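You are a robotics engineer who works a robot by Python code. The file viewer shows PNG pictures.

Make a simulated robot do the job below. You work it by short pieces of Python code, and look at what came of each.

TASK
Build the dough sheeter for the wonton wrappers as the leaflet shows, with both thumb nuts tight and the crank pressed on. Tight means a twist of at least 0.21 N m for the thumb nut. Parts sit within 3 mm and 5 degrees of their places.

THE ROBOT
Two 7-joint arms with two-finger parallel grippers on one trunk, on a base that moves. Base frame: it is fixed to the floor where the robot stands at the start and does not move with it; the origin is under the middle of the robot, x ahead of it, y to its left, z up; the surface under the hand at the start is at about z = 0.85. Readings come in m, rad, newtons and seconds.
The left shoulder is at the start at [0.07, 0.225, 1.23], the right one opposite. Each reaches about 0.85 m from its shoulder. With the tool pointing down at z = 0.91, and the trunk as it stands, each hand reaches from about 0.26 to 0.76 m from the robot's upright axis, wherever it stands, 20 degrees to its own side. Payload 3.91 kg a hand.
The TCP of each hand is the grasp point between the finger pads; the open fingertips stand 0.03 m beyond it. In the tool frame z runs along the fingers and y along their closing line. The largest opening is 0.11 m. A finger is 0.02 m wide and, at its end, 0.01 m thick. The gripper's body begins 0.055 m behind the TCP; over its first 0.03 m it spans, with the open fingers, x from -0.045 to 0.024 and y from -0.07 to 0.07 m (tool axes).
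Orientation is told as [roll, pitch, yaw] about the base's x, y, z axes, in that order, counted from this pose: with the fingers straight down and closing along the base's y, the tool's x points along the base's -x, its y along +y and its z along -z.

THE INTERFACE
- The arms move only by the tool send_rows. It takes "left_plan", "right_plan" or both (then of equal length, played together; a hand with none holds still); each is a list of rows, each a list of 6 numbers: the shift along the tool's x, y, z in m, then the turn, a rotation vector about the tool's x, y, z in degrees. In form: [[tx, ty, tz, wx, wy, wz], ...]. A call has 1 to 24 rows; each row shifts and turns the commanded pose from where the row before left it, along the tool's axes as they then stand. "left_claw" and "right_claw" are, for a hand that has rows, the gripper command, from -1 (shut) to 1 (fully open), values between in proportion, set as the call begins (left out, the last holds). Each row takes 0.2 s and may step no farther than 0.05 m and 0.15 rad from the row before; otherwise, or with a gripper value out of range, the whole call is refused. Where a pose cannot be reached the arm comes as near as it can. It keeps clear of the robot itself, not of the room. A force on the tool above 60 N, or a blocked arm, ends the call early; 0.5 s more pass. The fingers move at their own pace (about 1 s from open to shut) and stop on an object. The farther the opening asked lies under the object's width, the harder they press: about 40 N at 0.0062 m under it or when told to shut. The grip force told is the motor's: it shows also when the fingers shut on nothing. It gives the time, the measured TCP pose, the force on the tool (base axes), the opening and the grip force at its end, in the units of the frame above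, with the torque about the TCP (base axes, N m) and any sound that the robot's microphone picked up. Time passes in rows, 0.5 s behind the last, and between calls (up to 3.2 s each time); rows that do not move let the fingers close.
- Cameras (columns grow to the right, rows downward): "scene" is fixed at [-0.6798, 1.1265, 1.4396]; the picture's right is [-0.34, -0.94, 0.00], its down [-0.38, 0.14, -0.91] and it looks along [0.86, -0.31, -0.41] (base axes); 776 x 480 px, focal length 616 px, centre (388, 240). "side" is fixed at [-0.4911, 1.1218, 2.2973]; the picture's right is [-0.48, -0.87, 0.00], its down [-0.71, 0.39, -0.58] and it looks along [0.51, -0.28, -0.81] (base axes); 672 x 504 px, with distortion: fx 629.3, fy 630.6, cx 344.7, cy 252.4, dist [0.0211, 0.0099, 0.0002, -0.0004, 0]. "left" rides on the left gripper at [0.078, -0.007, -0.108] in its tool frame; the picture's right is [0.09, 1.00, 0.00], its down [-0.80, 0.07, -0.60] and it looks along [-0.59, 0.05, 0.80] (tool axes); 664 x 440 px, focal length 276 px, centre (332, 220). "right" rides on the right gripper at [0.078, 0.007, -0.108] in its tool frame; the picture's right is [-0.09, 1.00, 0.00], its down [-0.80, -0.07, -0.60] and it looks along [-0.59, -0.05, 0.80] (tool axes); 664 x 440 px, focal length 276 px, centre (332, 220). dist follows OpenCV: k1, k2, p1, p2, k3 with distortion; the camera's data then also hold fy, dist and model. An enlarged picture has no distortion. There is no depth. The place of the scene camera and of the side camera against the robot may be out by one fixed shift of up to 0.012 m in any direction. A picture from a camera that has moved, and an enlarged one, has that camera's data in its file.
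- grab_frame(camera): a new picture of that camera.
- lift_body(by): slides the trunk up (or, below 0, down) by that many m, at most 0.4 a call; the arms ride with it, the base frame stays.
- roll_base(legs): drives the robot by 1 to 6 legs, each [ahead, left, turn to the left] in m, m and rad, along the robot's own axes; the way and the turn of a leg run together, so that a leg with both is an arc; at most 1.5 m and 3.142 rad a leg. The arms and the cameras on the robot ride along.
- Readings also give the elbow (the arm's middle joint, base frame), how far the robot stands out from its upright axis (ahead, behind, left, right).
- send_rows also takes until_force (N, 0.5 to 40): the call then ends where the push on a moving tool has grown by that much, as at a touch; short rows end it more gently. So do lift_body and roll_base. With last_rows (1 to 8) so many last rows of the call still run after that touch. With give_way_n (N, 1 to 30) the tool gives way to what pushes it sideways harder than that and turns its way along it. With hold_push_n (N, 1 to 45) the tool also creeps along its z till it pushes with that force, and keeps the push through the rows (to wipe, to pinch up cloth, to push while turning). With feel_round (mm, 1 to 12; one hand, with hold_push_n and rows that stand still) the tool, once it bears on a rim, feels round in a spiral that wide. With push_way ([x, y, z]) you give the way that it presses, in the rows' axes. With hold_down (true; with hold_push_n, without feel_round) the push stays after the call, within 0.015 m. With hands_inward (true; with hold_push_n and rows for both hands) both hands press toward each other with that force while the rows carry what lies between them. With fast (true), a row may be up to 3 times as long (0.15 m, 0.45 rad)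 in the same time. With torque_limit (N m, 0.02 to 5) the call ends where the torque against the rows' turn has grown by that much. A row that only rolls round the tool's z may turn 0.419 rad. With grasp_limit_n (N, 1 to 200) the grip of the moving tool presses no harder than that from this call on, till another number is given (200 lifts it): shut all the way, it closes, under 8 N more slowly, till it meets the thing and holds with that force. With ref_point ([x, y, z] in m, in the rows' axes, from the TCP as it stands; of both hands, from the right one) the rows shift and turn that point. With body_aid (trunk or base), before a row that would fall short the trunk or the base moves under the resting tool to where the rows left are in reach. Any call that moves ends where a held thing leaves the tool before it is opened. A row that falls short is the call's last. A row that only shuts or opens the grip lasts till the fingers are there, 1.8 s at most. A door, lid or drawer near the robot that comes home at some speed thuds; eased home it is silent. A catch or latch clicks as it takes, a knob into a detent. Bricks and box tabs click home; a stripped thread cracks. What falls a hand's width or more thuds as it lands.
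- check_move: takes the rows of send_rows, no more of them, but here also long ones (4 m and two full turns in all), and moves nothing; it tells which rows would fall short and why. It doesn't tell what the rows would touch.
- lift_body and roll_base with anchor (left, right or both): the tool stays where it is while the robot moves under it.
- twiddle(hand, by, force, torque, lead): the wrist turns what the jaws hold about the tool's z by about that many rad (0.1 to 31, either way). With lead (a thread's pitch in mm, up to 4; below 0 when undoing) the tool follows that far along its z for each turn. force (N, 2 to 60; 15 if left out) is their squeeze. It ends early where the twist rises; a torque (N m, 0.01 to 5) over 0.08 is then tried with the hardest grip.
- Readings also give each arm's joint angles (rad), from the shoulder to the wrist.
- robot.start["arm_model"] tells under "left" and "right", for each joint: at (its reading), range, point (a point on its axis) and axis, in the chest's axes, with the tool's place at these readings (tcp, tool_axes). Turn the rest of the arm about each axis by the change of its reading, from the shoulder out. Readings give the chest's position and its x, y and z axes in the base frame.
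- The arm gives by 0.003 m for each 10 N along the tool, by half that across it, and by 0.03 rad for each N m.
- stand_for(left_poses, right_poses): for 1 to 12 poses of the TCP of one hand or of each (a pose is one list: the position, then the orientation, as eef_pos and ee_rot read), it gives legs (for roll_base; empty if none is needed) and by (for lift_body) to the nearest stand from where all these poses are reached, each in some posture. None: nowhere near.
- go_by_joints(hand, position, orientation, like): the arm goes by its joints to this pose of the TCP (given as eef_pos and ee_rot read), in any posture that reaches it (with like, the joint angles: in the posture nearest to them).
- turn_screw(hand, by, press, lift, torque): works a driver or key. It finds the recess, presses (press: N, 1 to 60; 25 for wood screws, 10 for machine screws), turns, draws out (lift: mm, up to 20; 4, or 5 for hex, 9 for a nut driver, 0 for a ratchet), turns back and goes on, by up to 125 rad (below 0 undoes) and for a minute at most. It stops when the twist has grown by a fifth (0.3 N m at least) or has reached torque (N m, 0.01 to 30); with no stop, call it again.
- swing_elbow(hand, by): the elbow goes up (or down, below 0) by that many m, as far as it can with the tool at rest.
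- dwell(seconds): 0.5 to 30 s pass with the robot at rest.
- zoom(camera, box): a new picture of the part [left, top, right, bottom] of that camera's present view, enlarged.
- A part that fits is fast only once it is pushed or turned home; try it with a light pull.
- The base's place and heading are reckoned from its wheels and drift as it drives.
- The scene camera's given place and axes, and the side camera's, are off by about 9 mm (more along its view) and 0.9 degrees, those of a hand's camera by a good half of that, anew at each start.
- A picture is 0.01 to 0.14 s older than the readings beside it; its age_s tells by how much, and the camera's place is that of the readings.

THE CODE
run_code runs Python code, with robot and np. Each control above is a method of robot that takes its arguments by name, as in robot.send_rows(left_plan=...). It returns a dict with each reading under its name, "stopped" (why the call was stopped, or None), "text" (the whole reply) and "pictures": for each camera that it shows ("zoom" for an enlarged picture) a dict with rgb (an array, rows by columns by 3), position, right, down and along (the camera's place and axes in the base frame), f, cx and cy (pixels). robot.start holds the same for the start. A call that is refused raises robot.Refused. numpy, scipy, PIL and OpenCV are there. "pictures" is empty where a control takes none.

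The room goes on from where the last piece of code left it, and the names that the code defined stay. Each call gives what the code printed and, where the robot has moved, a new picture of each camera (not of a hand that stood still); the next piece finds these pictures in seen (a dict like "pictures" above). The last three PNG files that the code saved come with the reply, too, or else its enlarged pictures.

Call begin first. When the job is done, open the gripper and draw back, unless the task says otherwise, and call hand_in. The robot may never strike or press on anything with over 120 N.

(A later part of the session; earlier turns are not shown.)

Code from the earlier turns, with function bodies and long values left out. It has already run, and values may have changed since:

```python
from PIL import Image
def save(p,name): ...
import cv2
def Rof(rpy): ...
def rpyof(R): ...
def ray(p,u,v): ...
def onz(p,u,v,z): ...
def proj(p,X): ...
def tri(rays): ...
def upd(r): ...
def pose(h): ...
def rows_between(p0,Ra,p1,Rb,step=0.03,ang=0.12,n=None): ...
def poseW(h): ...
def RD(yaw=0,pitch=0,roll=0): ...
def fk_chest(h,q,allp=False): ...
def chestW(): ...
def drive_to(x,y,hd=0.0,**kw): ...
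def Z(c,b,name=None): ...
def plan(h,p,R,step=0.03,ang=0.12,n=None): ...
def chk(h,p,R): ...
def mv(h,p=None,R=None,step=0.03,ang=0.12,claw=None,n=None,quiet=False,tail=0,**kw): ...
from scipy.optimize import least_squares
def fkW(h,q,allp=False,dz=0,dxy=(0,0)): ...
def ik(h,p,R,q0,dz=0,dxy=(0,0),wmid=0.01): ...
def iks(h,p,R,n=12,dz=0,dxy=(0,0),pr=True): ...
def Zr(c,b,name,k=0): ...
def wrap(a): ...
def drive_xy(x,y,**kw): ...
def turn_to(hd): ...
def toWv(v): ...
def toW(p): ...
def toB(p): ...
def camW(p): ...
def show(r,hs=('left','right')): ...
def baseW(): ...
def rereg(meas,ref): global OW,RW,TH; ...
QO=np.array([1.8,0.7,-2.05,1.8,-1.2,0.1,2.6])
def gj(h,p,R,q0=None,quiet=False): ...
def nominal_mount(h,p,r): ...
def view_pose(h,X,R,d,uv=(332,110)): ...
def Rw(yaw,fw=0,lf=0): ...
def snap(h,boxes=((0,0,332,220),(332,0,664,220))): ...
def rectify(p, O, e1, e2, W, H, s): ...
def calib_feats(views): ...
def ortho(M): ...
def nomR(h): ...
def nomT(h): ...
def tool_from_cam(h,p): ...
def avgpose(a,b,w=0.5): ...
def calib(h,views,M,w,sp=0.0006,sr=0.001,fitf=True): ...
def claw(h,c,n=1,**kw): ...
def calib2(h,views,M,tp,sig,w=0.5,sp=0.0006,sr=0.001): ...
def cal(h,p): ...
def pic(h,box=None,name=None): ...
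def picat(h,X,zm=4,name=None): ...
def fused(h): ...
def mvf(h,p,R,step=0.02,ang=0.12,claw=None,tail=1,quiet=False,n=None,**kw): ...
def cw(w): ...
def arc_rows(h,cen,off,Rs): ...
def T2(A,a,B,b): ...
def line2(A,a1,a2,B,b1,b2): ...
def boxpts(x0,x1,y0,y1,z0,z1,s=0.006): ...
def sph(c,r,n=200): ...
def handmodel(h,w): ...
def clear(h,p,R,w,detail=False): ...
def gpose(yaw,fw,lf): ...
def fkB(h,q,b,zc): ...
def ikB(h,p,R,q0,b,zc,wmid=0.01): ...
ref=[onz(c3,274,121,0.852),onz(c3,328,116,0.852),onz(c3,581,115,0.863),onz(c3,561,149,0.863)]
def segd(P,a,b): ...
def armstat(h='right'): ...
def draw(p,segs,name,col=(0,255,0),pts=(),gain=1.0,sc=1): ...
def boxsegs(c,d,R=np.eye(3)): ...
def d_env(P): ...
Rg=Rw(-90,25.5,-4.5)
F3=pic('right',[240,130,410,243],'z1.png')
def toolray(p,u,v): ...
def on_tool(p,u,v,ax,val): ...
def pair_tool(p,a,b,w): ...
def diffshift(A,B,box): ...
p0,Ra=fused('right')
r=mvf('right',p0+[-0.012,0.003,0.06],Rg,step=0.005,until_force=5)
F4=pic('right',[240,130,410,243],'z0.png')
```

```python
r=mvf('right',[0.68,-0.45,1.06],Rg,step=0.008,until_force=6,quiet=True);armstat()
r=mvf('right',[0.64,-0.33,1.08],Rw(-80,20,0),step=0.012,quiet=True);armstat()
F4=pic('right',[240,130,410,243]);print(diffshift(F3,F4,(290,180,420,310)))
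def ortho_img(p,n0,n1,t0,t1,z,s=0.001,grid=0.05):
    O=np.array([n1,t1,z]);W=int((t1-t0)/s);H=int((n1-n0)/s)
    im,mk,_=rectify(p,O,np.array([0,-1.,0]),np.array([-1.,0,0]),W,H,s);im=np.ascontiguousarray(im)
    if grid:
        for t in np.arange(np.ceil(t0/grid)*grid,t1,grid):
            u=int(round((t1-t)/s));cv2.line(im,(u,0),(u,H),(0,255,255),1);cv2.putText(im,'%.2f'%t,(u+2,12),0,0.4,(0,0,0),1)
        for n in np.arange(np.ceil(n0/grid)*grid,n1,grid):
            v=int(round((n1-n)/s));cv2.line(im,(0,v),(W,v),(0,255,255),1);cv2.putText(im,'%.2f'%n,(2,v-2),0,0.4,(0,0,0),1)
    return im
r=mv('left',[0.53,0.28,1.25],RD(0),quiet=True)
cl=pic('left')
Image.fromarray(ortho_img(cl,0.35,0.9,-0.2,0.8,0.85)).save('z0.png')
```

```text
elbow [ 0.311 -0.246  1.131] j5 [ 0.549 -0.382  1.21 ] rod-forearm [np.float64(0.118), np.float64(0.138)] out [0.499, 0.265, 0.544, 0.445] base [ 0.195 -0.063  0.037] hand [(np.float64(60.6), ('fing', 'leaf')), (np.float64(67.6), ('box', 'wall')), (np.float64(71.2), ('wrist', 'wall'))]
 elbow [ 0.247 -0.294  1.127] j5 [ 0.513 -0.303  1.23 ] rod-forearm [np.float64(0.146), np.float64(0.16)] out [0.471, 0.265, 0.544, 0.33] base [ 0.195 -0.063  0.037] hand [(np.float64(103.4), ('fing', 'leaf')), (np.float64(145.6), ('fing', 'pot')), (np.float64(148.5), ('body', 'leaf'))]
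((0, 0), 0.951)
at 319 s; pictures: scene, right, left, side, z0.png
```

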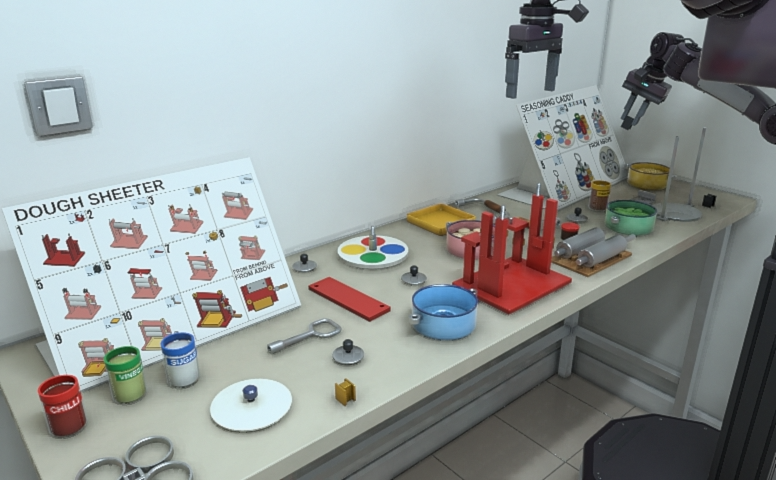

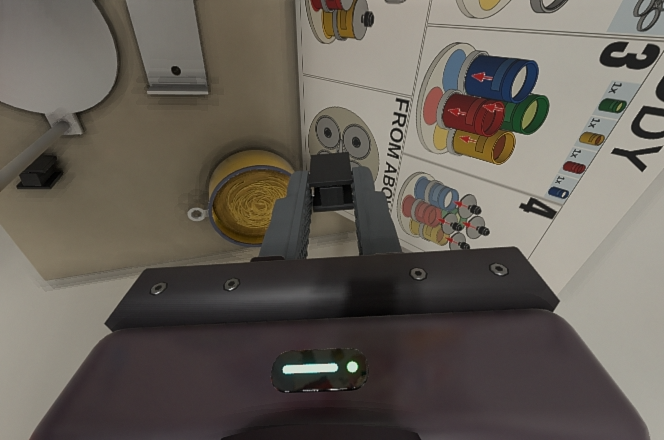

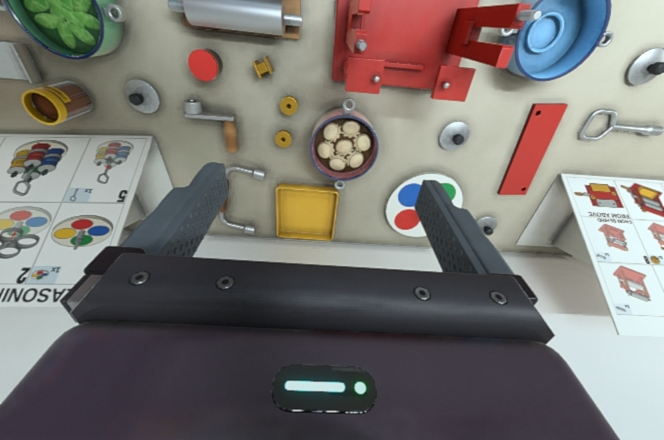

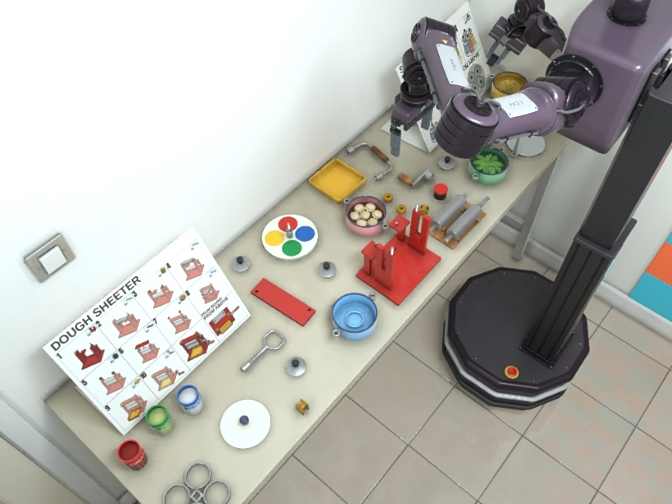

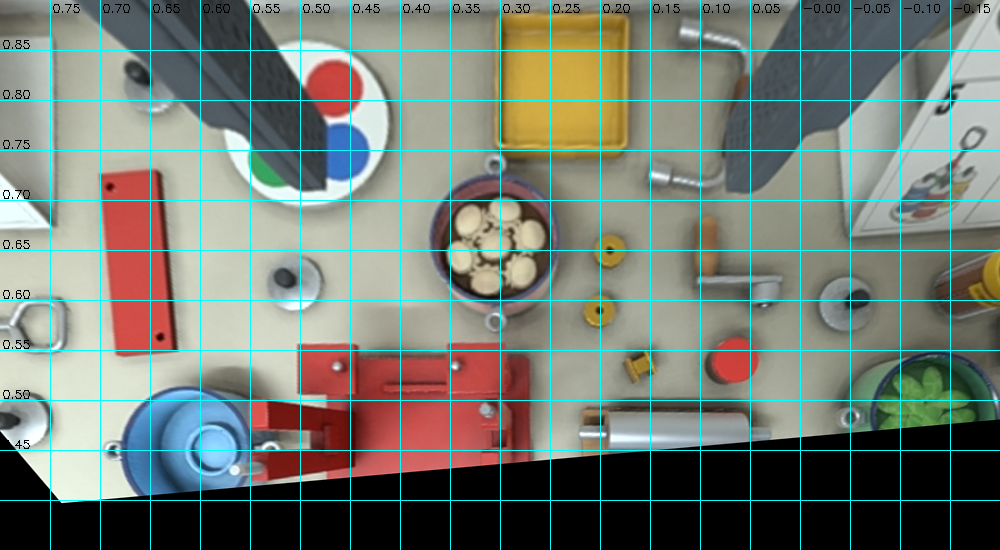

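```python
r=mv('left',[0.53,0.36,1.25],RD(0),quiet=True)
Rp=Rw(-90,0,-4.5)
chk('right',[0.63,-0.1,1.07],Rw(-90,15,-2))
r=mvf('right',[0.63,-0.1,1.07],Rw(-90,15,-2),step=0.015,quiet=True);armstat()
chk('right',[0.66,0.032,0.99],Rp)
r=mvf('right',[0.66,0.032,0.99],Rp,step=0.015);armstat()
F4=pic('right',[240,130,410,243]);print(diffshift(F3,F4,(290,180,420,310)))
```

```text
every row is in reach
 elbow [ 0.353 -0.344  1.141] j5 [ 0.521 -0.127  1.222] rod-forearm [np.float64(0.126), np.float64(0.122)] out [0.473, 0.265, 0.581, 0.353] base [ 0.195 -0.063  0.037] hand [(np.float64(107.5), ('fing', 'leaf')), (np.float64(147.3), ('body', 'leaf')), (np.float64(184.1), ('box', 'leaf'))]
right hand would fall short: row 2 (row 2: the arm would meet the robot's body; short by 0.034 m and 0.052 rad; the last pose is in reach with the trunk moved by -0.15 m; with body_aid the robot looks for a place from which the rows are in reach)
t=325.5 stop=None
 right pW=[0.6525 0.0036 1.0081] rpyW=[  3.61  -4.01 -89.94] F=[ 0.2 -0.3  0. ] T=[0.02 0.   0.02] w=0.0235 g=15.6 q=[ 0.34 -0.11 -0.81  1.43  0.4  -1.77  2.02]
 >right hand out of reach, approached as far as the arm can: row 9 (row 9: the arm would meet the robot's body; short by 0.007 m and 0.017 rad)
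  fused [0.6523 0.0037 1.0087] err mm [ -7.7 -28.3  18.7] deg [ 0.48 -3.66  0.32]
 elbow [ 0.389 -0.235  1.15 ] j5 [ 0.573 -0.019  1.181] rod-forearm [np.float64(0.164), np.float64(0.1)] out [0.511, 0.265, 0.582, 0.283] base [ 0.195 -0.063  0.037] hand [(np.float64(59.5), ('fing', 'leaf')), (np.float64(82.6), ('body', 'leaf')), (np.float64(123.2), ('box', 'leaf'))]
((0, 0), 0.669)
at 325 s; pictures: scene, right, side, 446_zoom.png
```

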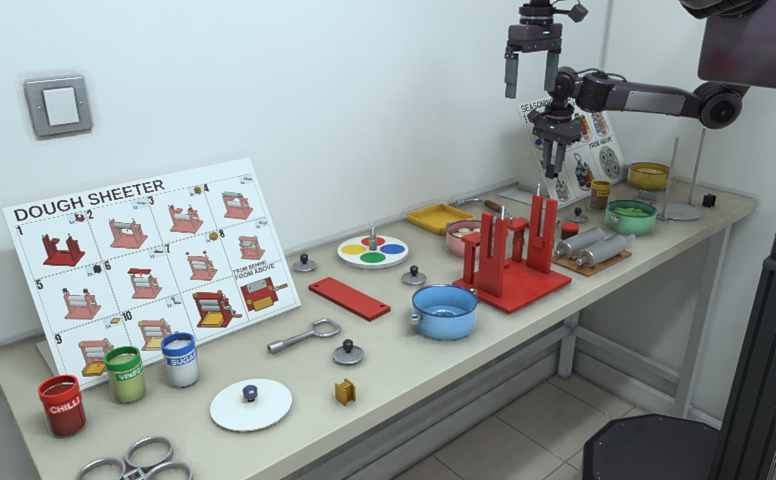

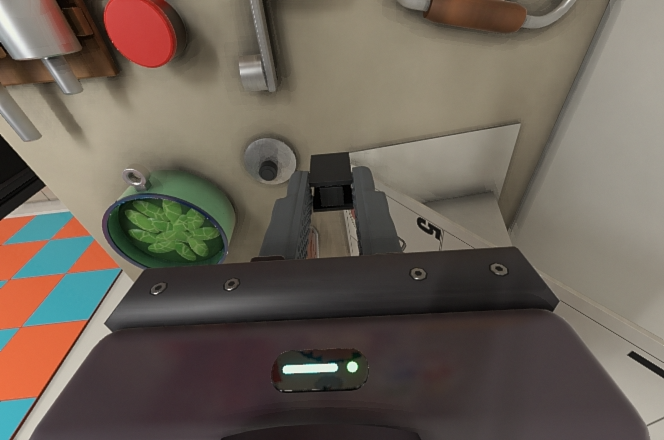

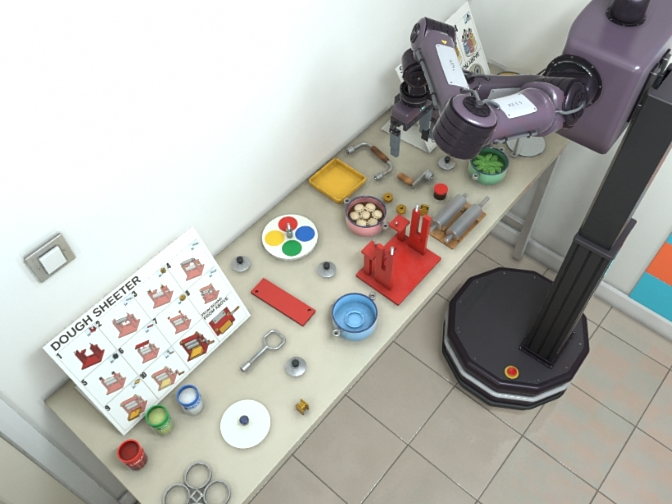

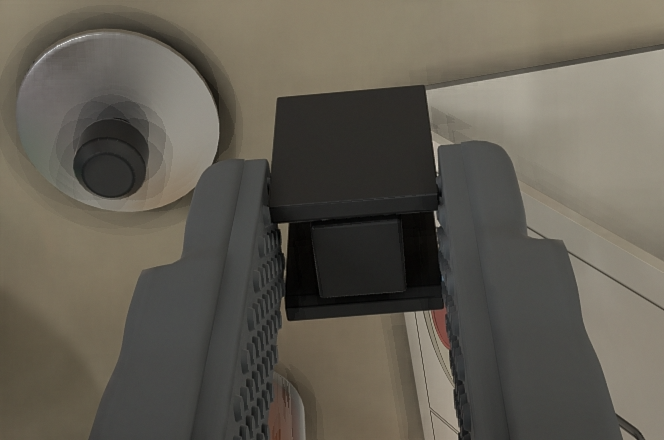

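```python
_mvf=mvf
def mvf(h,p,R,check=True,**kw):
    if check:
        p0,Ra=fused(h);rows=rows_between(p0,Ra,np.array(p0 if p is None else p,float),Ra if R is None else R,0.05,0.15)
        t=robot.check_move(**{h+'_plan':rows[:24]})['text']
        if 'every row' not in t: raise RuntimeError(t)
    return _mvf(h,p,R,**kw)
r=mvf('right',[0.635,-0.13,1.05],Rw(-90,10,-4),step=0.015,quiet=True,check=False);armstat()
r=drive_xy(0.17,0.11);armstat()
cl=pic('left');cr=pic('right')
```

```text
elbow [ 0.338 -0.339  1.137] j5 [ 0.537 -0.147  1.208] rod-forearm [np.float64(0.13), np.float64(0.115)] out [0.482, 0.265, 0.581, 0.346] base [ 0.195 -0.063  0.037] hand [(np.float64(93.3), ('fing', 'leaf')), (np.float64(125.6), ('body', 'leaf')), (np.float64(164.9), ('box', 'leaf'))]
base [0.1738 0.1052 0.0343] None
 elbow [ 0.311 -0.167  1.138] j5 [0.51  0.025 1.209] rod-forearm [np.float64(0.25), np.float64(0.161)] out [0.482, 0.265, 0.583, 0.345] base [0.174 0.105 0.034] hand [(np.float64(117.0), ('fing', 'leaf')), (np.float64(149.2), ('body', 'leaf')), (np.float64(188.7), ('box', 'leaf'))]
at 330 s; pictures: scene, right, left, side
```

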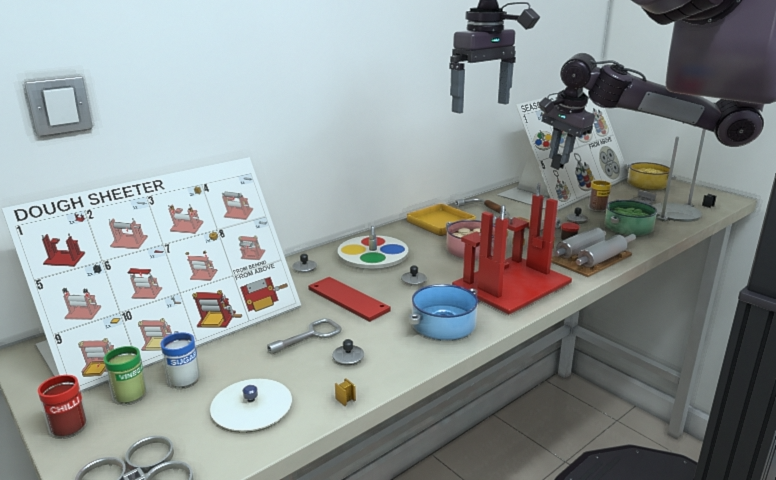

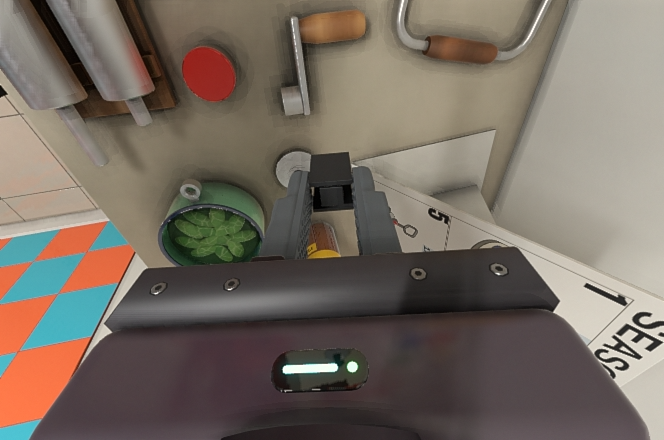

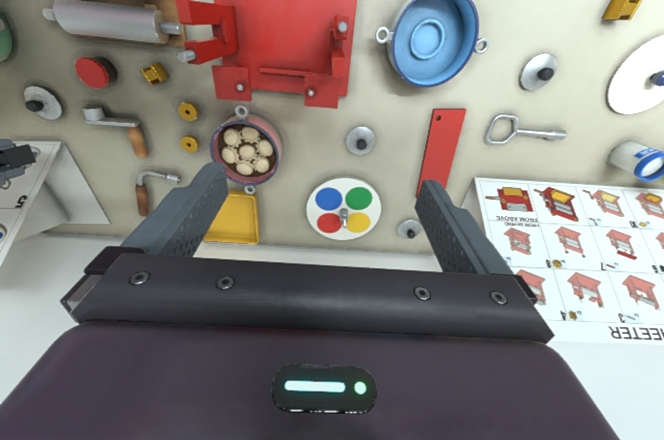

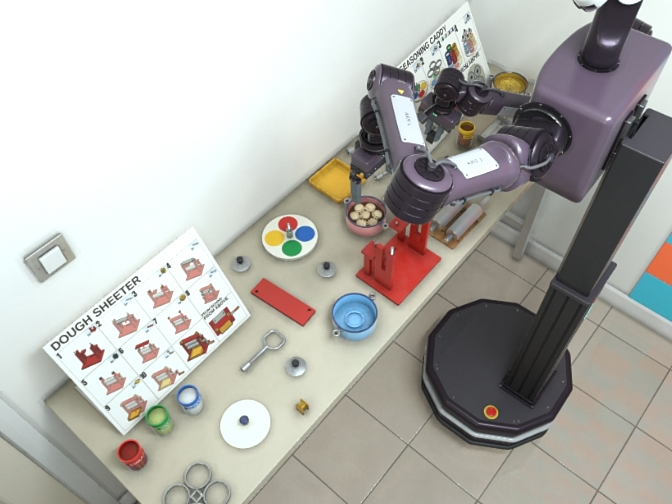

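```python
print([onz(cr,*uv,z) for uv,z in[((308,113),0.86),((365,22),0.858),((356,161),0.85)]])
r=mvf('right',[0.665,0.03,0.96],Rp,step=0.015,quiet=True);armstat()
r=mvf('right',[0.665,0.03,0.91],Rp,step=0.008,quiet=True,until_force=5);armstat()
r=mvf('right',[0.665,0.03,0.893],Rp,step=0.002,until_force=3.5)
pic('right',[240,130,410,243],'z0.png');
```

```text
[array([0.6167, 0.0253, 0.86  ]), array([0.6799, 0.0984, 0.858 ]), array([ 0.6698, -0.0465,  0.85  ])]
 elbow [ 0.336 -0.107  1.14 ] j5 [0.588 0.028 1.143] rod-forearm [np.float64(0.288), np.float64(0.169)] out [0.546, 0.265, 0.582, 0.286] base [0.174 0.105 0.034] hand [(np.float64(26.3), ('fing', 'leaf')), (np.float64(44.0), ('body', 'leaf')), (np.float64(85.5), ('box', 'leaf'))]
 elbow [ 0.336 -0.093  1.141] j5 [0.589 0.034 1.103] rod-forearm [np.float64(0.3), np.float64(0.176)] out [0.548, 0.265, 0.582, 0.282] base [0.174 0.105 0.034] hand [(np.float64(1.2), ('fing', 'leaf')), (np.float64(18.9), ('body', 'leaf')), (np.float64(60.4), ('box', 'leaf'))]
t=336.5 stop=stopped in row 7 (right hand): the force on the tool changed by as much as was asked; the commanded pose now lies on the row's line, as far along as the tool got
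 right pW=[0.6658 0.0297 0.8998] rpyW=[ -0.06  -4.3  -89.94] F=[ 0.3 -0.3  0.5] T=[-0.03 -0.01 -0.01] w=0.0235 g=15.7 q=[ 0.23 -0.05 -0.43  1.26  0.32 -1.51  1.71]
 >stopped in row 7 (right hand): the force on the tool changed by as much as was asked; the commanded pose now lies on the row's line, as far along as the tool got
  fused [0.6658 0.0295 0.901 ] err mm [ 0.8 -0.5  8. ] deg [0.16 0.02 0.1 ]
at 336 s; pictures: scene, right, side, z0.png
```

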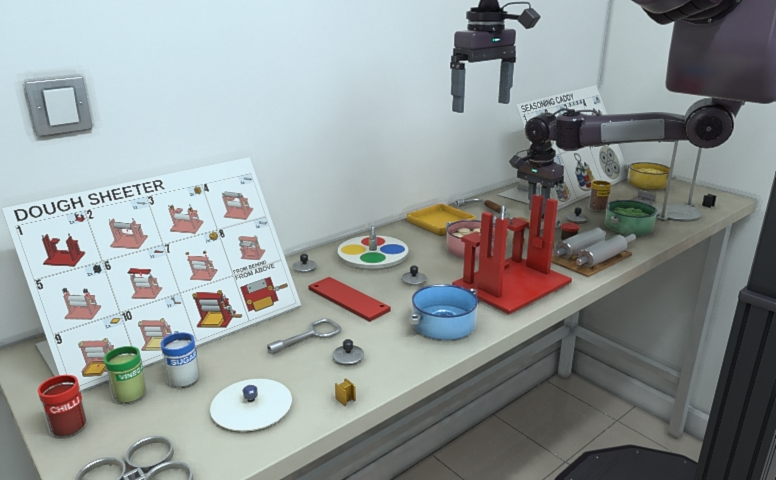

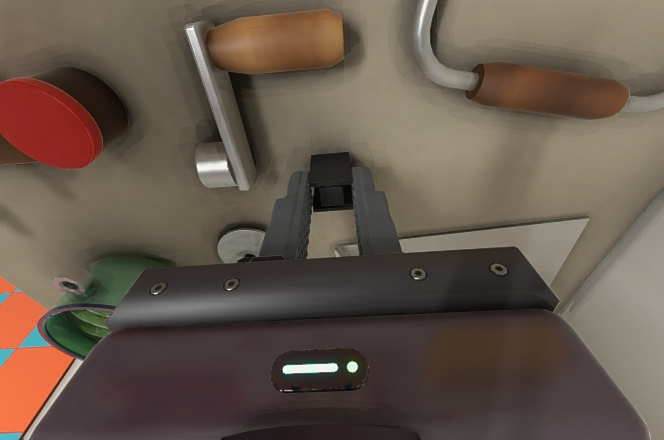

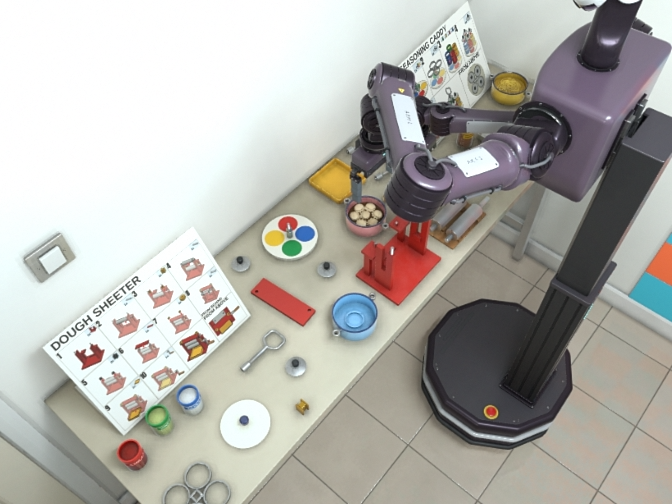

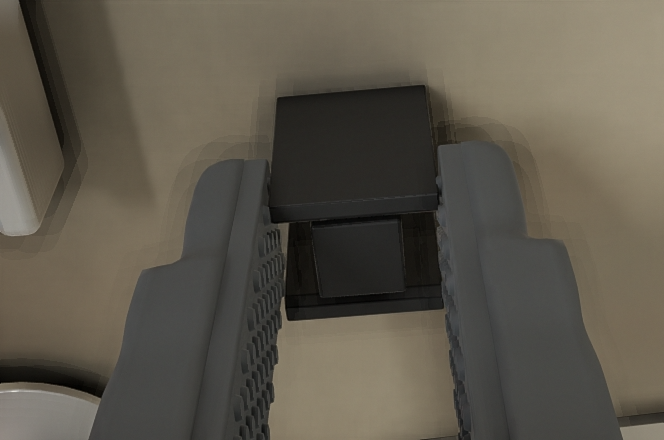

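```python
r=claw('right',cw(0.04),4)
r=mvf('right',[0.665,0.032,0.96],None,quiet=True)
K1=picat('right',[0.665,0.027,0.865],4,'z0.png')
r=mvf('right',[0.63,-0.05,1.15],Rw(-60,25,0),quiet=True);armstat()
r=drive_xy(-0.12,0.11);b=baseW()
r=gj('right',[b[0]+0.47,b[1]-0.2,1.22],RD(0),QO)
r=drive_xy(0.0,0.09);armstat()
```

```text
elbow [ 0.267 -0.18   1.134] j5 [ 0.485 -0.064  1.278] rod-forearm [np.float64(0.266), np.float64(0.181)] out [0.491, 0.265, 0.581, 0.352] base [0.174 0.105 0.034] hand [(np.float64(149.6), ('fing', 'leaf')), (np.float64(202.3), ('body', 'leaf')), (np.float64(216.8), ('fing', 'back'))]
base [-0.1223  0.1124  0.0413] None
ik [ 2.19  0.76 -2.19  1.9  -1.27  0.36  2.67] 0.0003 0.19
t=348.5 stop=None
 right pW=[ 0.3478 -0.0878  1.2206] rpyW=[-0.06  0.17 -0.1 ] F=[1.1 0.4 0.3] T=[-0.02 -0.05  0.  ] w=0.0405 g=0.1 q=[ 2.19  0.78 -2.17  1.92 -1.29  0.35  2.68]
base [0.0046 0.0884 0.0433] None
 elbow [ 0.287 -0.325  1.55 ] j5 [ 0.451 -0.101  1.482] rod-forearm [np.float64(0.481), np.float64(0.434)] out [0.512, 0.265, 0.581, 0.501] base [0.005 0.088 0.043] hand [(np.float64(339.7), ('fing', 'leaf')), (np.float64(353.0), ('box', 'leaf')), (np.float64(362.1), ('wrist', 'back'))]
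at 351 s; pictures: scene, right, left, side, z0.png
```

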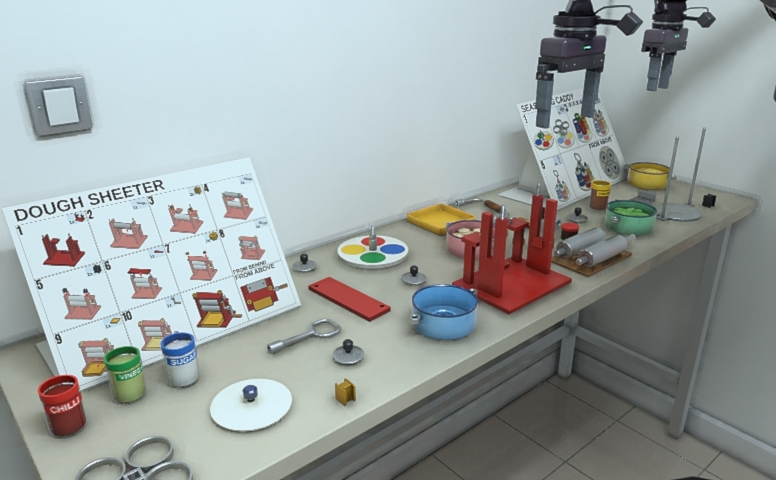

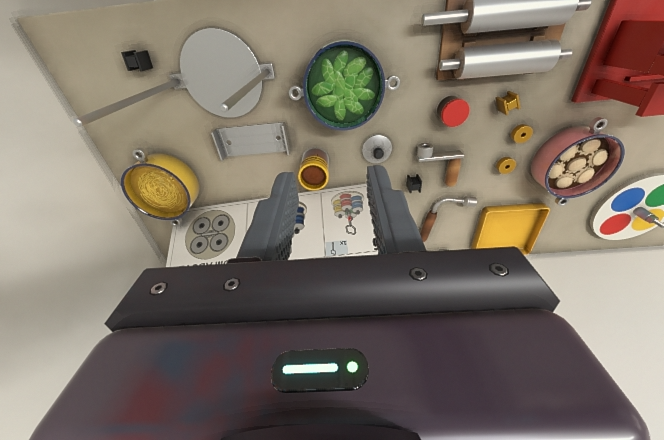

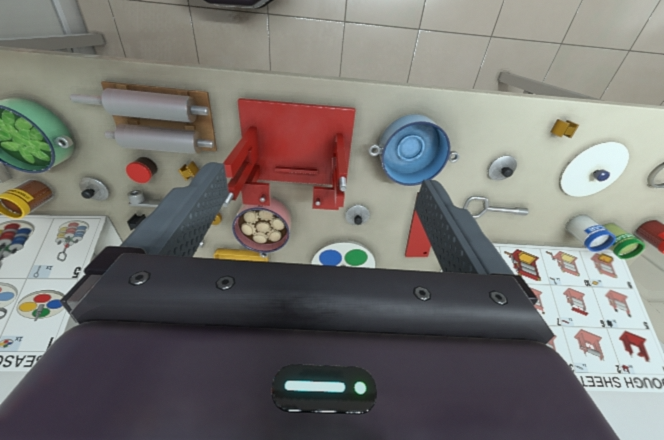

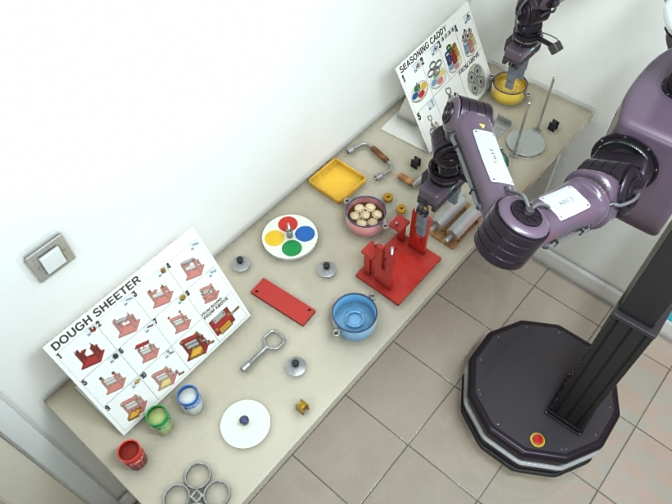

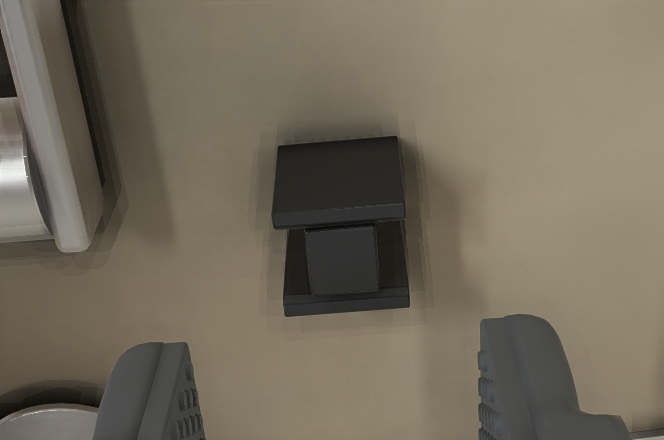

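```python
cr=pic('right')
me=[onz(cr,227,140,0.852),onz(cr,276,135,0.852),onz(cr,523,133,0.863),onz(cr,507,165,0.863)]
rereg(me,ref);print(baseW())
r=mvf('right',[0.38,-0.39,1.16],Rw(0,10,0),quiet=True);armstat()
G1=picat('right',[0.421,-0.401,0.865],5,'z0.png');g1=pic('right')
r=mvf('right',[0.385,-0.41,1.0],Rw(0,10,0),quiet=True,step=0.015,until_force=6);armstat()
G2=picat('right',[0.421,-0.401,0.865],5,'z1.png');g2=pic('right')
```

```text
rot -0.36125281481799126 shift [ 0.0028 -0.0043] resid [0.0012 0.0055 0.0039 0.0028]
[0.0081 0.0878 0.037 ]
Traceback (most recent call last):
  File "code77", line 5, in <module>
    r=mvf('right',[0.38,-0.39,1.16],Rw(0,10,0),quiet=True);armstat()
  File "code74", line 7, in mvf
    if 'every row' not in t: raise RuntimeError(t)
                             ^^^^^^^^^^^^^^^^^^^^^
RuntimeError: right hand would fall short: row 4, 5, 6 (row 4: joint 3, 5 at its end (1 is at the shoulder); short by 0.003 m and 0.0 rad; another posture of the arm reaches the last pose; with body_aid the robot looks for a place from which the rows are in reach)
at 351 s; pictures: scene, side
```

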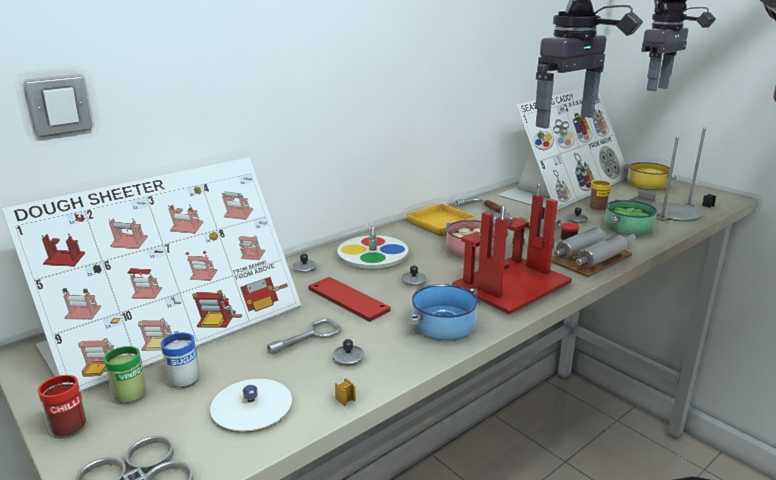

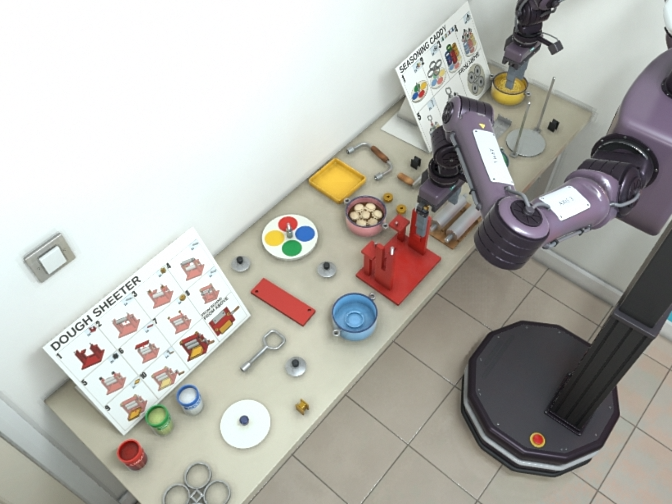

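```python
for bb in([-0.05,0.09,-0.3],[0.0,0.1,-0.4],[-0.05,0.12,-0.45]):
    print(bb)
    for w,R in[([0.38,-0.39,1.16],Rw(0,10)),([0.39,-0.41,1.0],Rw(0,10)),([0.415,-0.40,0.89],Rw(0,10)),([0.56,-0.3,1.15],Rw(180,0)),([0.56,-0.3,0.885],Rw(180,0))]:
        q,e,m=ikB('right',np.array(w),R,np.r_[QO[:6],2 if R[0,0]<0 else -1],bb,1.43,0.003);pts=fkB('right',q,bb,1.43)[2]
        print('  ',q.round(2),round(e,3),round(m,2),'elbow',pts[3].round(2),'j5',pts[4].round(3))
```

```text
[-0.05, 0.09, -0.3]
   [ 1.83  0.95 -1.99  1.52 -1.21  0.11  1.85] 0.0 0.26 elbow [ 0.05 -0.43  1.47] j5 [ 0.332 -0.382  1.42 ]
   [ 1.24  0.85 -1.62  1.18 -1.04 -0.09  1.57] 0.0 0.42 elbow [ 0.08 -0.41  1.36] j5 [ 0.344 -0.417  1.261]
   [ 1.05  0.53 -1.6   0.66 -0.87 -0.02  1.39] 0.0 0.6 elbow [ 0.13 -0.34  1.3 ] j5 [ 0.369 -0.401  1.151]
   [ 1.64 -0.04 -2.57  0.37 -1.1   0.93 -1.24] 0.168 0.0 elbow [ 0.24 -0.21  1.44] j5 [ 0.52  -0.24   1.384]
   [ 1.15 -0.04 -2.57  0.19 -0.62  0.67 -1.  ] 0.687 0.0 elbow [ 0.21 -0.2   1.29] j5 [ 0.454 -0.249  1.155]
[0.0, 0.1, -0.4]
   [ 1.84  0.94 -1.99  1.6  -1.2   0.11  1.83] 0.0 0.26 elbow [ 0.05 -0.42  1.47] j5 [ 0.332 -0.382  1.42 ]
   [ 1.25  0.85 -1.63  1.26 -1.04 -0.11  1.55] 0.0 0.42 elbow [ 0.08 -0.41  1.36] j5 [ 0.344 -0.418  1.26 ]
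   [ 1.04  0.56 -1.6   0.81 -0.86 -0.07  1.38] 0.0 0.6 elbow [ 0.13 -0.36  1.3 ] j5 [ 0.368 -0.405  1.151]
   [ 1.66 -0.1  -2.57  0.42 -1.12  0.94 -1.27] 0.002 0.0 elbow [ 0.26 -0.21  1.44] j5 [ 0.542 -0.242  1.384]
   [ 1.15 -0.1  -2.57  0.2  -0.67  0.65 -1.07] 0.529 0.0 elbow [ 0.23 -0.2   1.29] j5 [ 0.476 -0.249  1.151]
[-0.05, 0.12, -0.45]
   [ 1.79  0.68 -2.    1.27 -1.17  0.22  1.75] 0.0 0.3 elbow [ 0.05 -0.38  1.48] j5 [ 0.331 -0.374  1.419]
   [ 1.32  0.55 -1.75  0.85 -1.03  0.05  1.46] 0.0 0.43 elbow [ 0.08 -0.35  1.36] j5 [ 0.344 -0.406  1.261]
   [ 1.12  0.11 -2.57  0.22 -0.44  0.67  1.99] 0.001 0.0 elbow [ 0.14 -0.25  1.29] j5 [ 0.353 -0.357  1.132]
   [ 1.63 -0.15 -2.57  0.35 -1.    0.91 -1.21] 0.478 0.0 elbow [ 0.2  -0.19  1.43] j5 [ 0.48  -0.233  1.383]
   [ 1.17 -0.14 -2.57  0.19 -0.61  0.63 -1.06] 1.018 0.0 elbow [ 0.17 -0.18  1.3 ] j5 [ 0.42  -0.238  1.166]
at 351 s; pictures: none, as the robot has not moved
```

```python
r=mv('right',[0.52,-0.08,1.22],RD(10),quiet=True)
turn_to(-0.33);armstat()
r=mvf('right',[0.39,-0.39,1.16],Rw(0,10,0),quiet=True);armstat()
G1=picat('right',[0.421,-0.401,0.865],5,'z0.png');g1=pic('right')
r=mvf('right',[0.385,-0.42,1.0],Rw(0,10,0),quiet=True,step=0.015,until_force=6);armstat()
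G2=picat('right',[0.421,-0.401,0.865],5,'z1.png');g2=pic('right')
```

```text
base [ 0.0068  0.0896 -0.32  ] None
 elbow [ 0.165 -0.37   1.554] j5 [ 0.402 -0.228  1.481] rod-forearm [np.float64(0.441), np.float64(0.422)] out [0.553, 0.265, 0.583, 0.461] base [ 0.007  0.09  -0.32 ] hand [(np.float64(244.4), ('body', 'wall')), (np.float64(258.0), ('wrist', 'wall')), (np.float64(265.5), ('fing', 'wall'))]
 elbow [ 0.067 -0.438  1.489] j5 [ 0.339 -0.385  1.42 ] rod-forearm [np.float64(0.376), np.float64(0.412)] out [0.553, 0.265, 0.58, 0.554] base [ 0.007  0.09  -0.32 ] hand [(np.float64(103.8), ('body', 'wall')), (np.float64(114.9), ('wrist', 'wall')), (np.float64(122.5), ('fing', 'wall'))]
 elbow [ 0.096 -0.438  1.416] j5 [ 0.334 -0.418  1.259] rod-forearm [np.float64(0.238), np.float64(0.309)] out [0.553, 0.265, 0.58, 0.542] base [ 0.007  0.09  -0.32 ] hand [(np.float64(79.4), ('body', 'wall')), (np.float64(89.4), ('wrist', 'wall')), (np.float64(98.5), ('fing', 'wall'))]
at 362 s; pictures: scene, right, left, side, z0.png, z1.png
```

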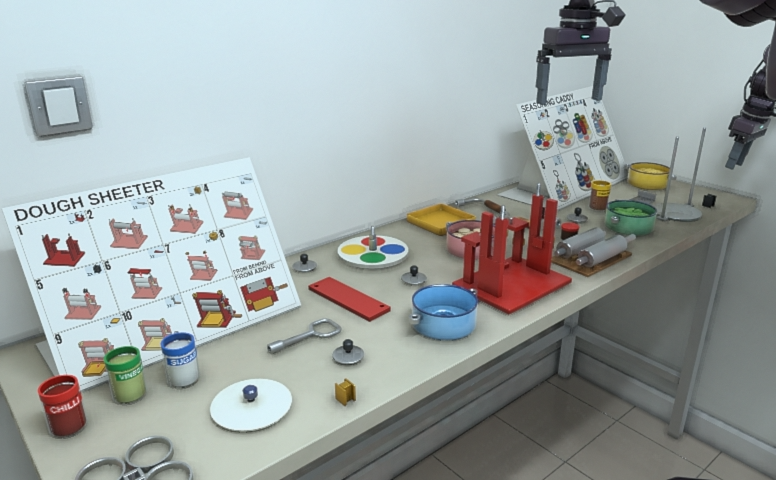

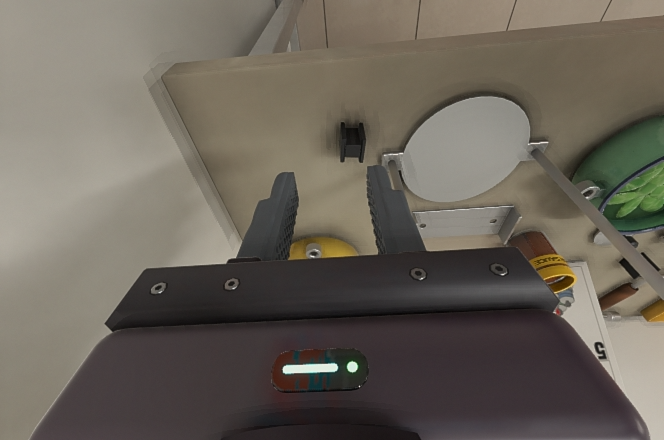

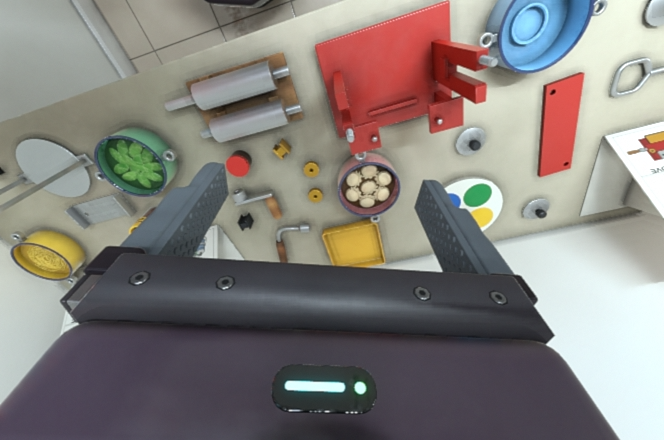

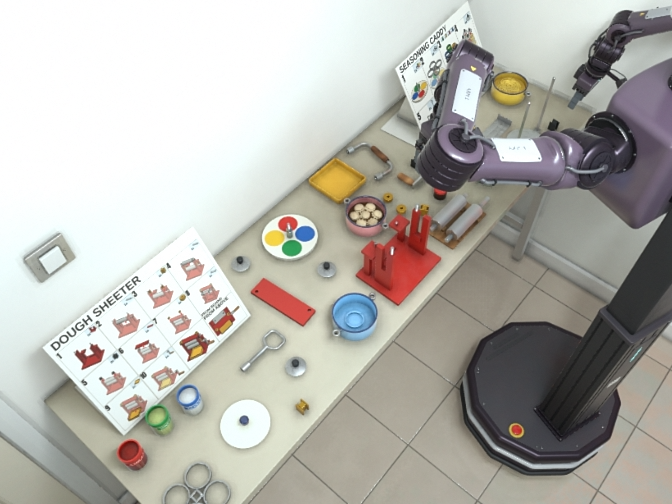

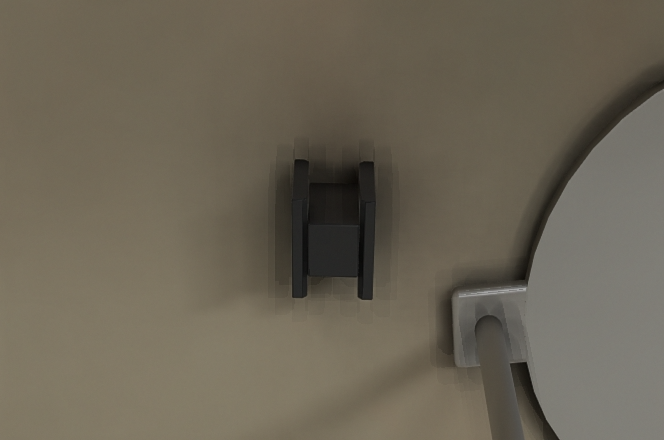

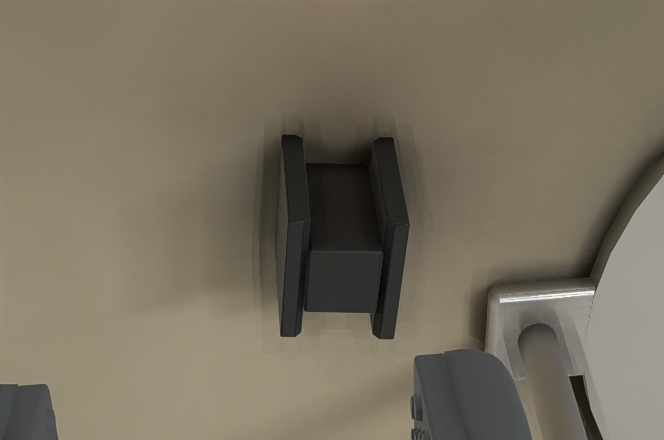

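```python
print([T2(G1,a,G2,b) for a,b in[((292,200),(289,222)),((376,202),(409,223)),((293,297),(280,337)),((373,299),(393,339))]])
P=np.array([onz(G2,*uv,0.8795) for uv in[(289,222),(409,223),(280,337),(393,339)]]);print(P,[onz(G2,*uv,0.849) for uv in[(282,135),(392,138)]])
K2=P.mean(0);d=(P[2]-P[0]+P[3]-P[1])/2;yw=np.degrees(np.arctan2(d[1],d[0]));print(K2,yw)
rod=onz(G2,537,342,0.857);print(rod,onz(G1,489,329,0.857))
def rodclear(p,R,w,rods):
    out=[]
    for k,pts in handmodel('right',w).items():
        Q=p+pts@R.T
        for x in rods: out.append((round(float(np.hypot(np.hypot(Q[:,0]-x[0],Q[:,1]-x[1]),np.maximum(Q[:,2]-1.063,0)).min()-0.004)*1000,1),k))
    return sorted(out)[:3]
for fw in(0,8,12):
    R=Rw(yw,fw);p=np.array([K2[0],K2[1],0.858])-0.03*R[:,2]+[0.006*np.tan(np.radians(fw)),0,0];print(fw,p,rodclear(p,R,0.04,[rod]))
```

```text
[(array([ 0.4101, -0.4092,  0.8831]), 0.2), (array([ 0.4128, -0.3884,  0.8819]), 0.1), (array([ 0.4334, -0.412 ,  0.883 ]), 0.0), (array([ 0.4359, -0.3912,  0.8827]), 0.0)]
[[ 0.4121 -0.409   0.8795]
 [ 0.4142 -0.3881  0.8795]
 [ 0.4358 -0.412   0.8795]
 [ 0.4382 -0.3909  0.8795]] [array([ 0.4116, -0.4091,  0.849 ]), array([ 0.414 , -0.3883,  0.849 ])]
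[ 0.4251 -0.4     0.8795] -6.9692353962104
[ 0.4576 -0.3591  0.857 ] [ 0.4569 -0.3593  0.857 ]
0 [ 0.4251 -0.4     0.888 ] [(-1.7, 'body'), (3.3, 'wrist'), (8.3, 'ring')]
8 [ 0.4218 -0.4     0.8877] [(9.6, 'body'), (15.1, 'fing'), (20.1, 'box')]
12 [ 0.4201 -0.4     0.8873] [(15.3, 'body'), (16.5, 'fing'), (20.9, 'box')]
at 362 s; pictures: none, as the robot has not moved
```

```python
Rk=Rw(yw,12);pk=np.array([K2[0],K2[1],0.859])-0.03*Rk[:,2]+[0.002,0,0]
r=mvf('right',pk-0.06*Rk[:,2],Rk,step=0.01,until_force=5,quiet=True,claw=cw(0.038))
r=mvf('right',pk-0.03*Rk[:,2],Rk,step=0.006,until_force=5,quiet=True)
r=mvf('right',pk,Rk,step=0.006,until_force=5);armstat()
if not r['stopped']:
    r=claw('right',-1,6,grasp_limit_n=16);show(r,('right',))
    H1=pic('right',[240,130,410,243],'z0.png')
    r=mvf('right',fused('right')[0]+[0,0,0.005],None,tail=5,quiet=True)
    H2=pic('right',[240,130,410,243]);print(diffshift(H1,H2,(290,180,400,300)))
    r=mvf('right',pk-0.06*Rk[:,2],Rk,step=0.006)
    H2=pic('right',[240,130,410,243],'z1.png');print(diffshift(H1,H2,(290,180,400,300)))
```

```text
t=368.7 stop=None
 right pW=[ 0.4219 -0.3984  0.8873] rpyW=[  1.38 -11.92  -7.16] F=[-0.  -0.8 -0.1] T=[-0.03 -0.01  0.  ] w=0.0375 g=0.1 q=[ 1.26  0.72 -2.11  1.12 -0.58  0.04  1.88]
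  fused [ 0.4222 -0.3991  0.8883] err mm [ 1.3  0.9 -0.1] deg [-0.13 -0.07 -0.07]
 elbow [ 0.156 -0.396  1.345] j5 [ 0.362 -0.396  1.147] rod-forearm [np.float64(0.131), np.float64(0.222)] out [0.581, 0.265, 0.581, 0.486] base [ 0.007  0.09  -0.32 ] hand [(np.float64(96.1), ('body', 'wall')), (np.float64(109.6), ('wrist', 'wall')), (np.float64(116.3), ('fing', 'wall'))]
t=371.2 stop=None
 right pW=[ 0.4212 -0.3979  0.8881] rpyW=[  1.72 -12.09  -7.34] F=[0.4 0.  1.4] T=[-0.02  0.03  0.05] w=0.0204 g=14.8 q=[ 1.26  0.73 -2.11  1.12 -0.58  0.04  1.88]
((0, 0), 0.983)
t=375.1 stop=None
 right pW=[ 0.4086 -0.3997  0.9433] rpyW=[  1.49 -11.8   -6.76] F=[-0.5 -0.1 -0.9] T=[-0.01 -0.04 -0.03] w=0.0204 g=15.1 q=[ 1.4   0.86 -2.12  1.34 -0.68 -0.01  1.9 ]
  fused [ 0.4093 -0.3985  0.9442] err mm [ 1.   1.4 -2.8] deg [-0.    0.11  0.32]
((0, 0), 0.963)
at 375 s; pictures: scene, right, side, z0.png, z1.png
```

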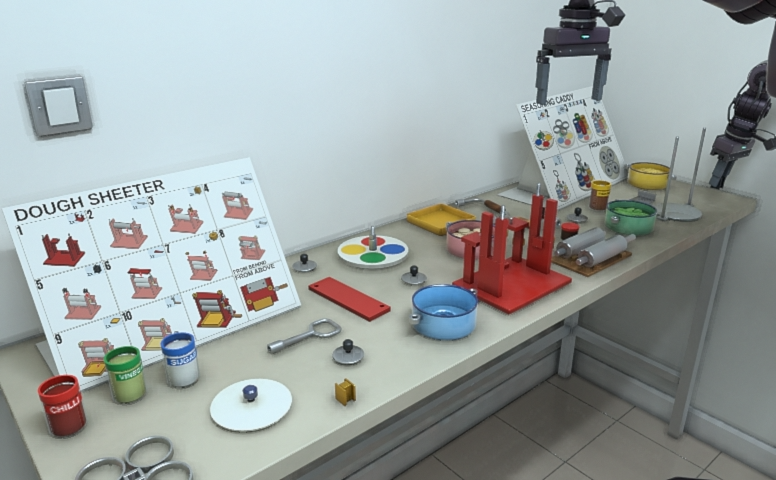

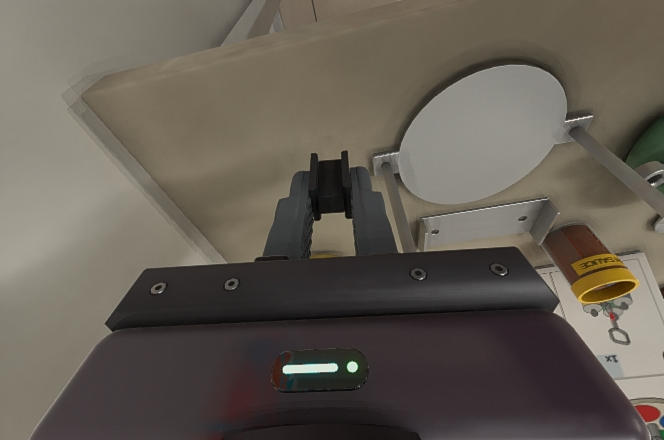

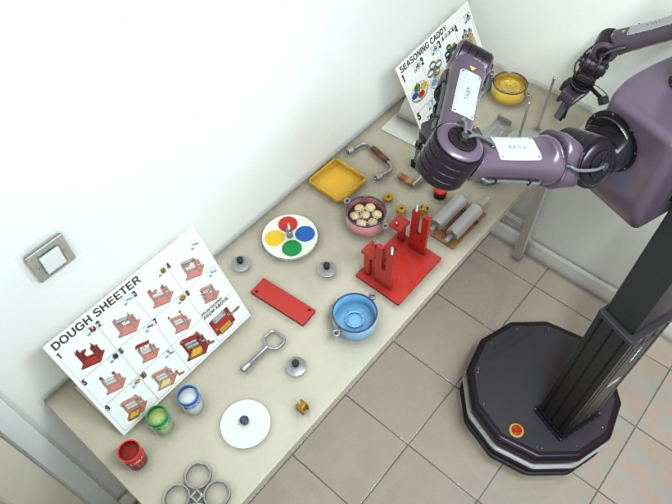

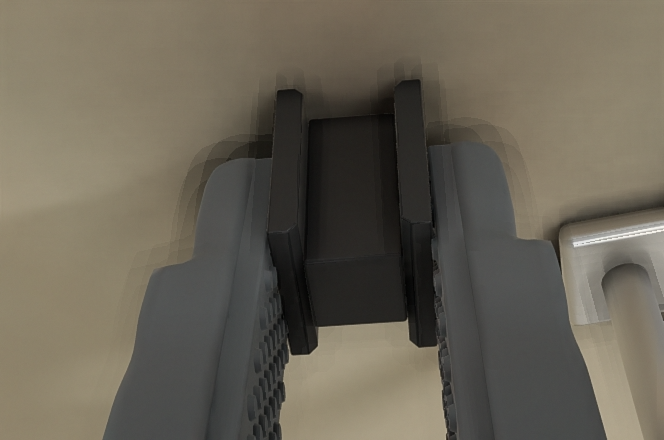

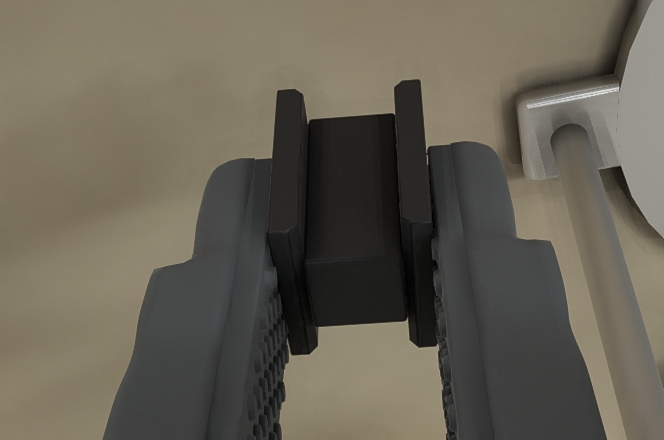

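```python
r=mvf('right',[0.40,-0.40,1.15],Rk,step=0.015,quiet=True);armstat()
r=mvf('right',[0.5,-0.15,1.15],Rw(0,12),step=0.025,quiet=True);armstat()
turn_to(0.0)
r=mvf('right',[0.525,0.0,1.0],Rw(0,12),step=0.02,quiet=True);armstat()
H2=pic('right',[240,130,410,243]);print(diffshift(H1,H2,(290,180,400,300)))
cr=pic('right');Image.fromarray(ortho_img(cr,0.40,0.7,-0.2,0.25,0.85,0.0007)).save('z0.png')
```

```text
elbow [ 0.062 -0.444  1.462] j5 [ 0.339 -0.398  1.411] rod-forearm [np.float64(0.369), np.float64(0.411)] out [0.559, 0.265, 0.58, 0.558] base [ 0.007  0.09  -0.32 ] hand [(np.float64(93.1), ('body', 'wall')), (np.float64(106.3), ('wrist', 'wall')), (np.float64(113.5), ('fing', 'wall'))]
 elbow [ 0.236 -0.339  1.47 ] j5 [ 0.439 -0.149  1.407] rod-forearm [np.float64(0.399), np.float64(0.351)] out [0.573, 0.265, 0.582, 0.403] base [ 0.007  0.09  -0.32 ] hand [(np.float64(281.5), ('fing', 'leaf')), (np.float64(316.3), ('box', 'leaf')), (np.float64(317.4), ('fing', 'pot'))]
base [0.0094 0.0876 0.005 ] None
 elbow [ 0.365 -0.238  1.388] j5 [ 0.485 -0.012  1.261] rod-forearm [np.float64(0.346), np.float64(0.271)] out [0.545, 0.265, 0.582, 0.404] base [0.009 0.088 0.005] hand [(np.float64(189.2), ('fing', 'leaf')), (np.float64(223.7), ('box', 'leaf')), (np.float64(233.1), ('body', 'leaf'))]
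((0, 0), 0.932)
at 386 s; pictures: scene, right, left, side, z0.png
```

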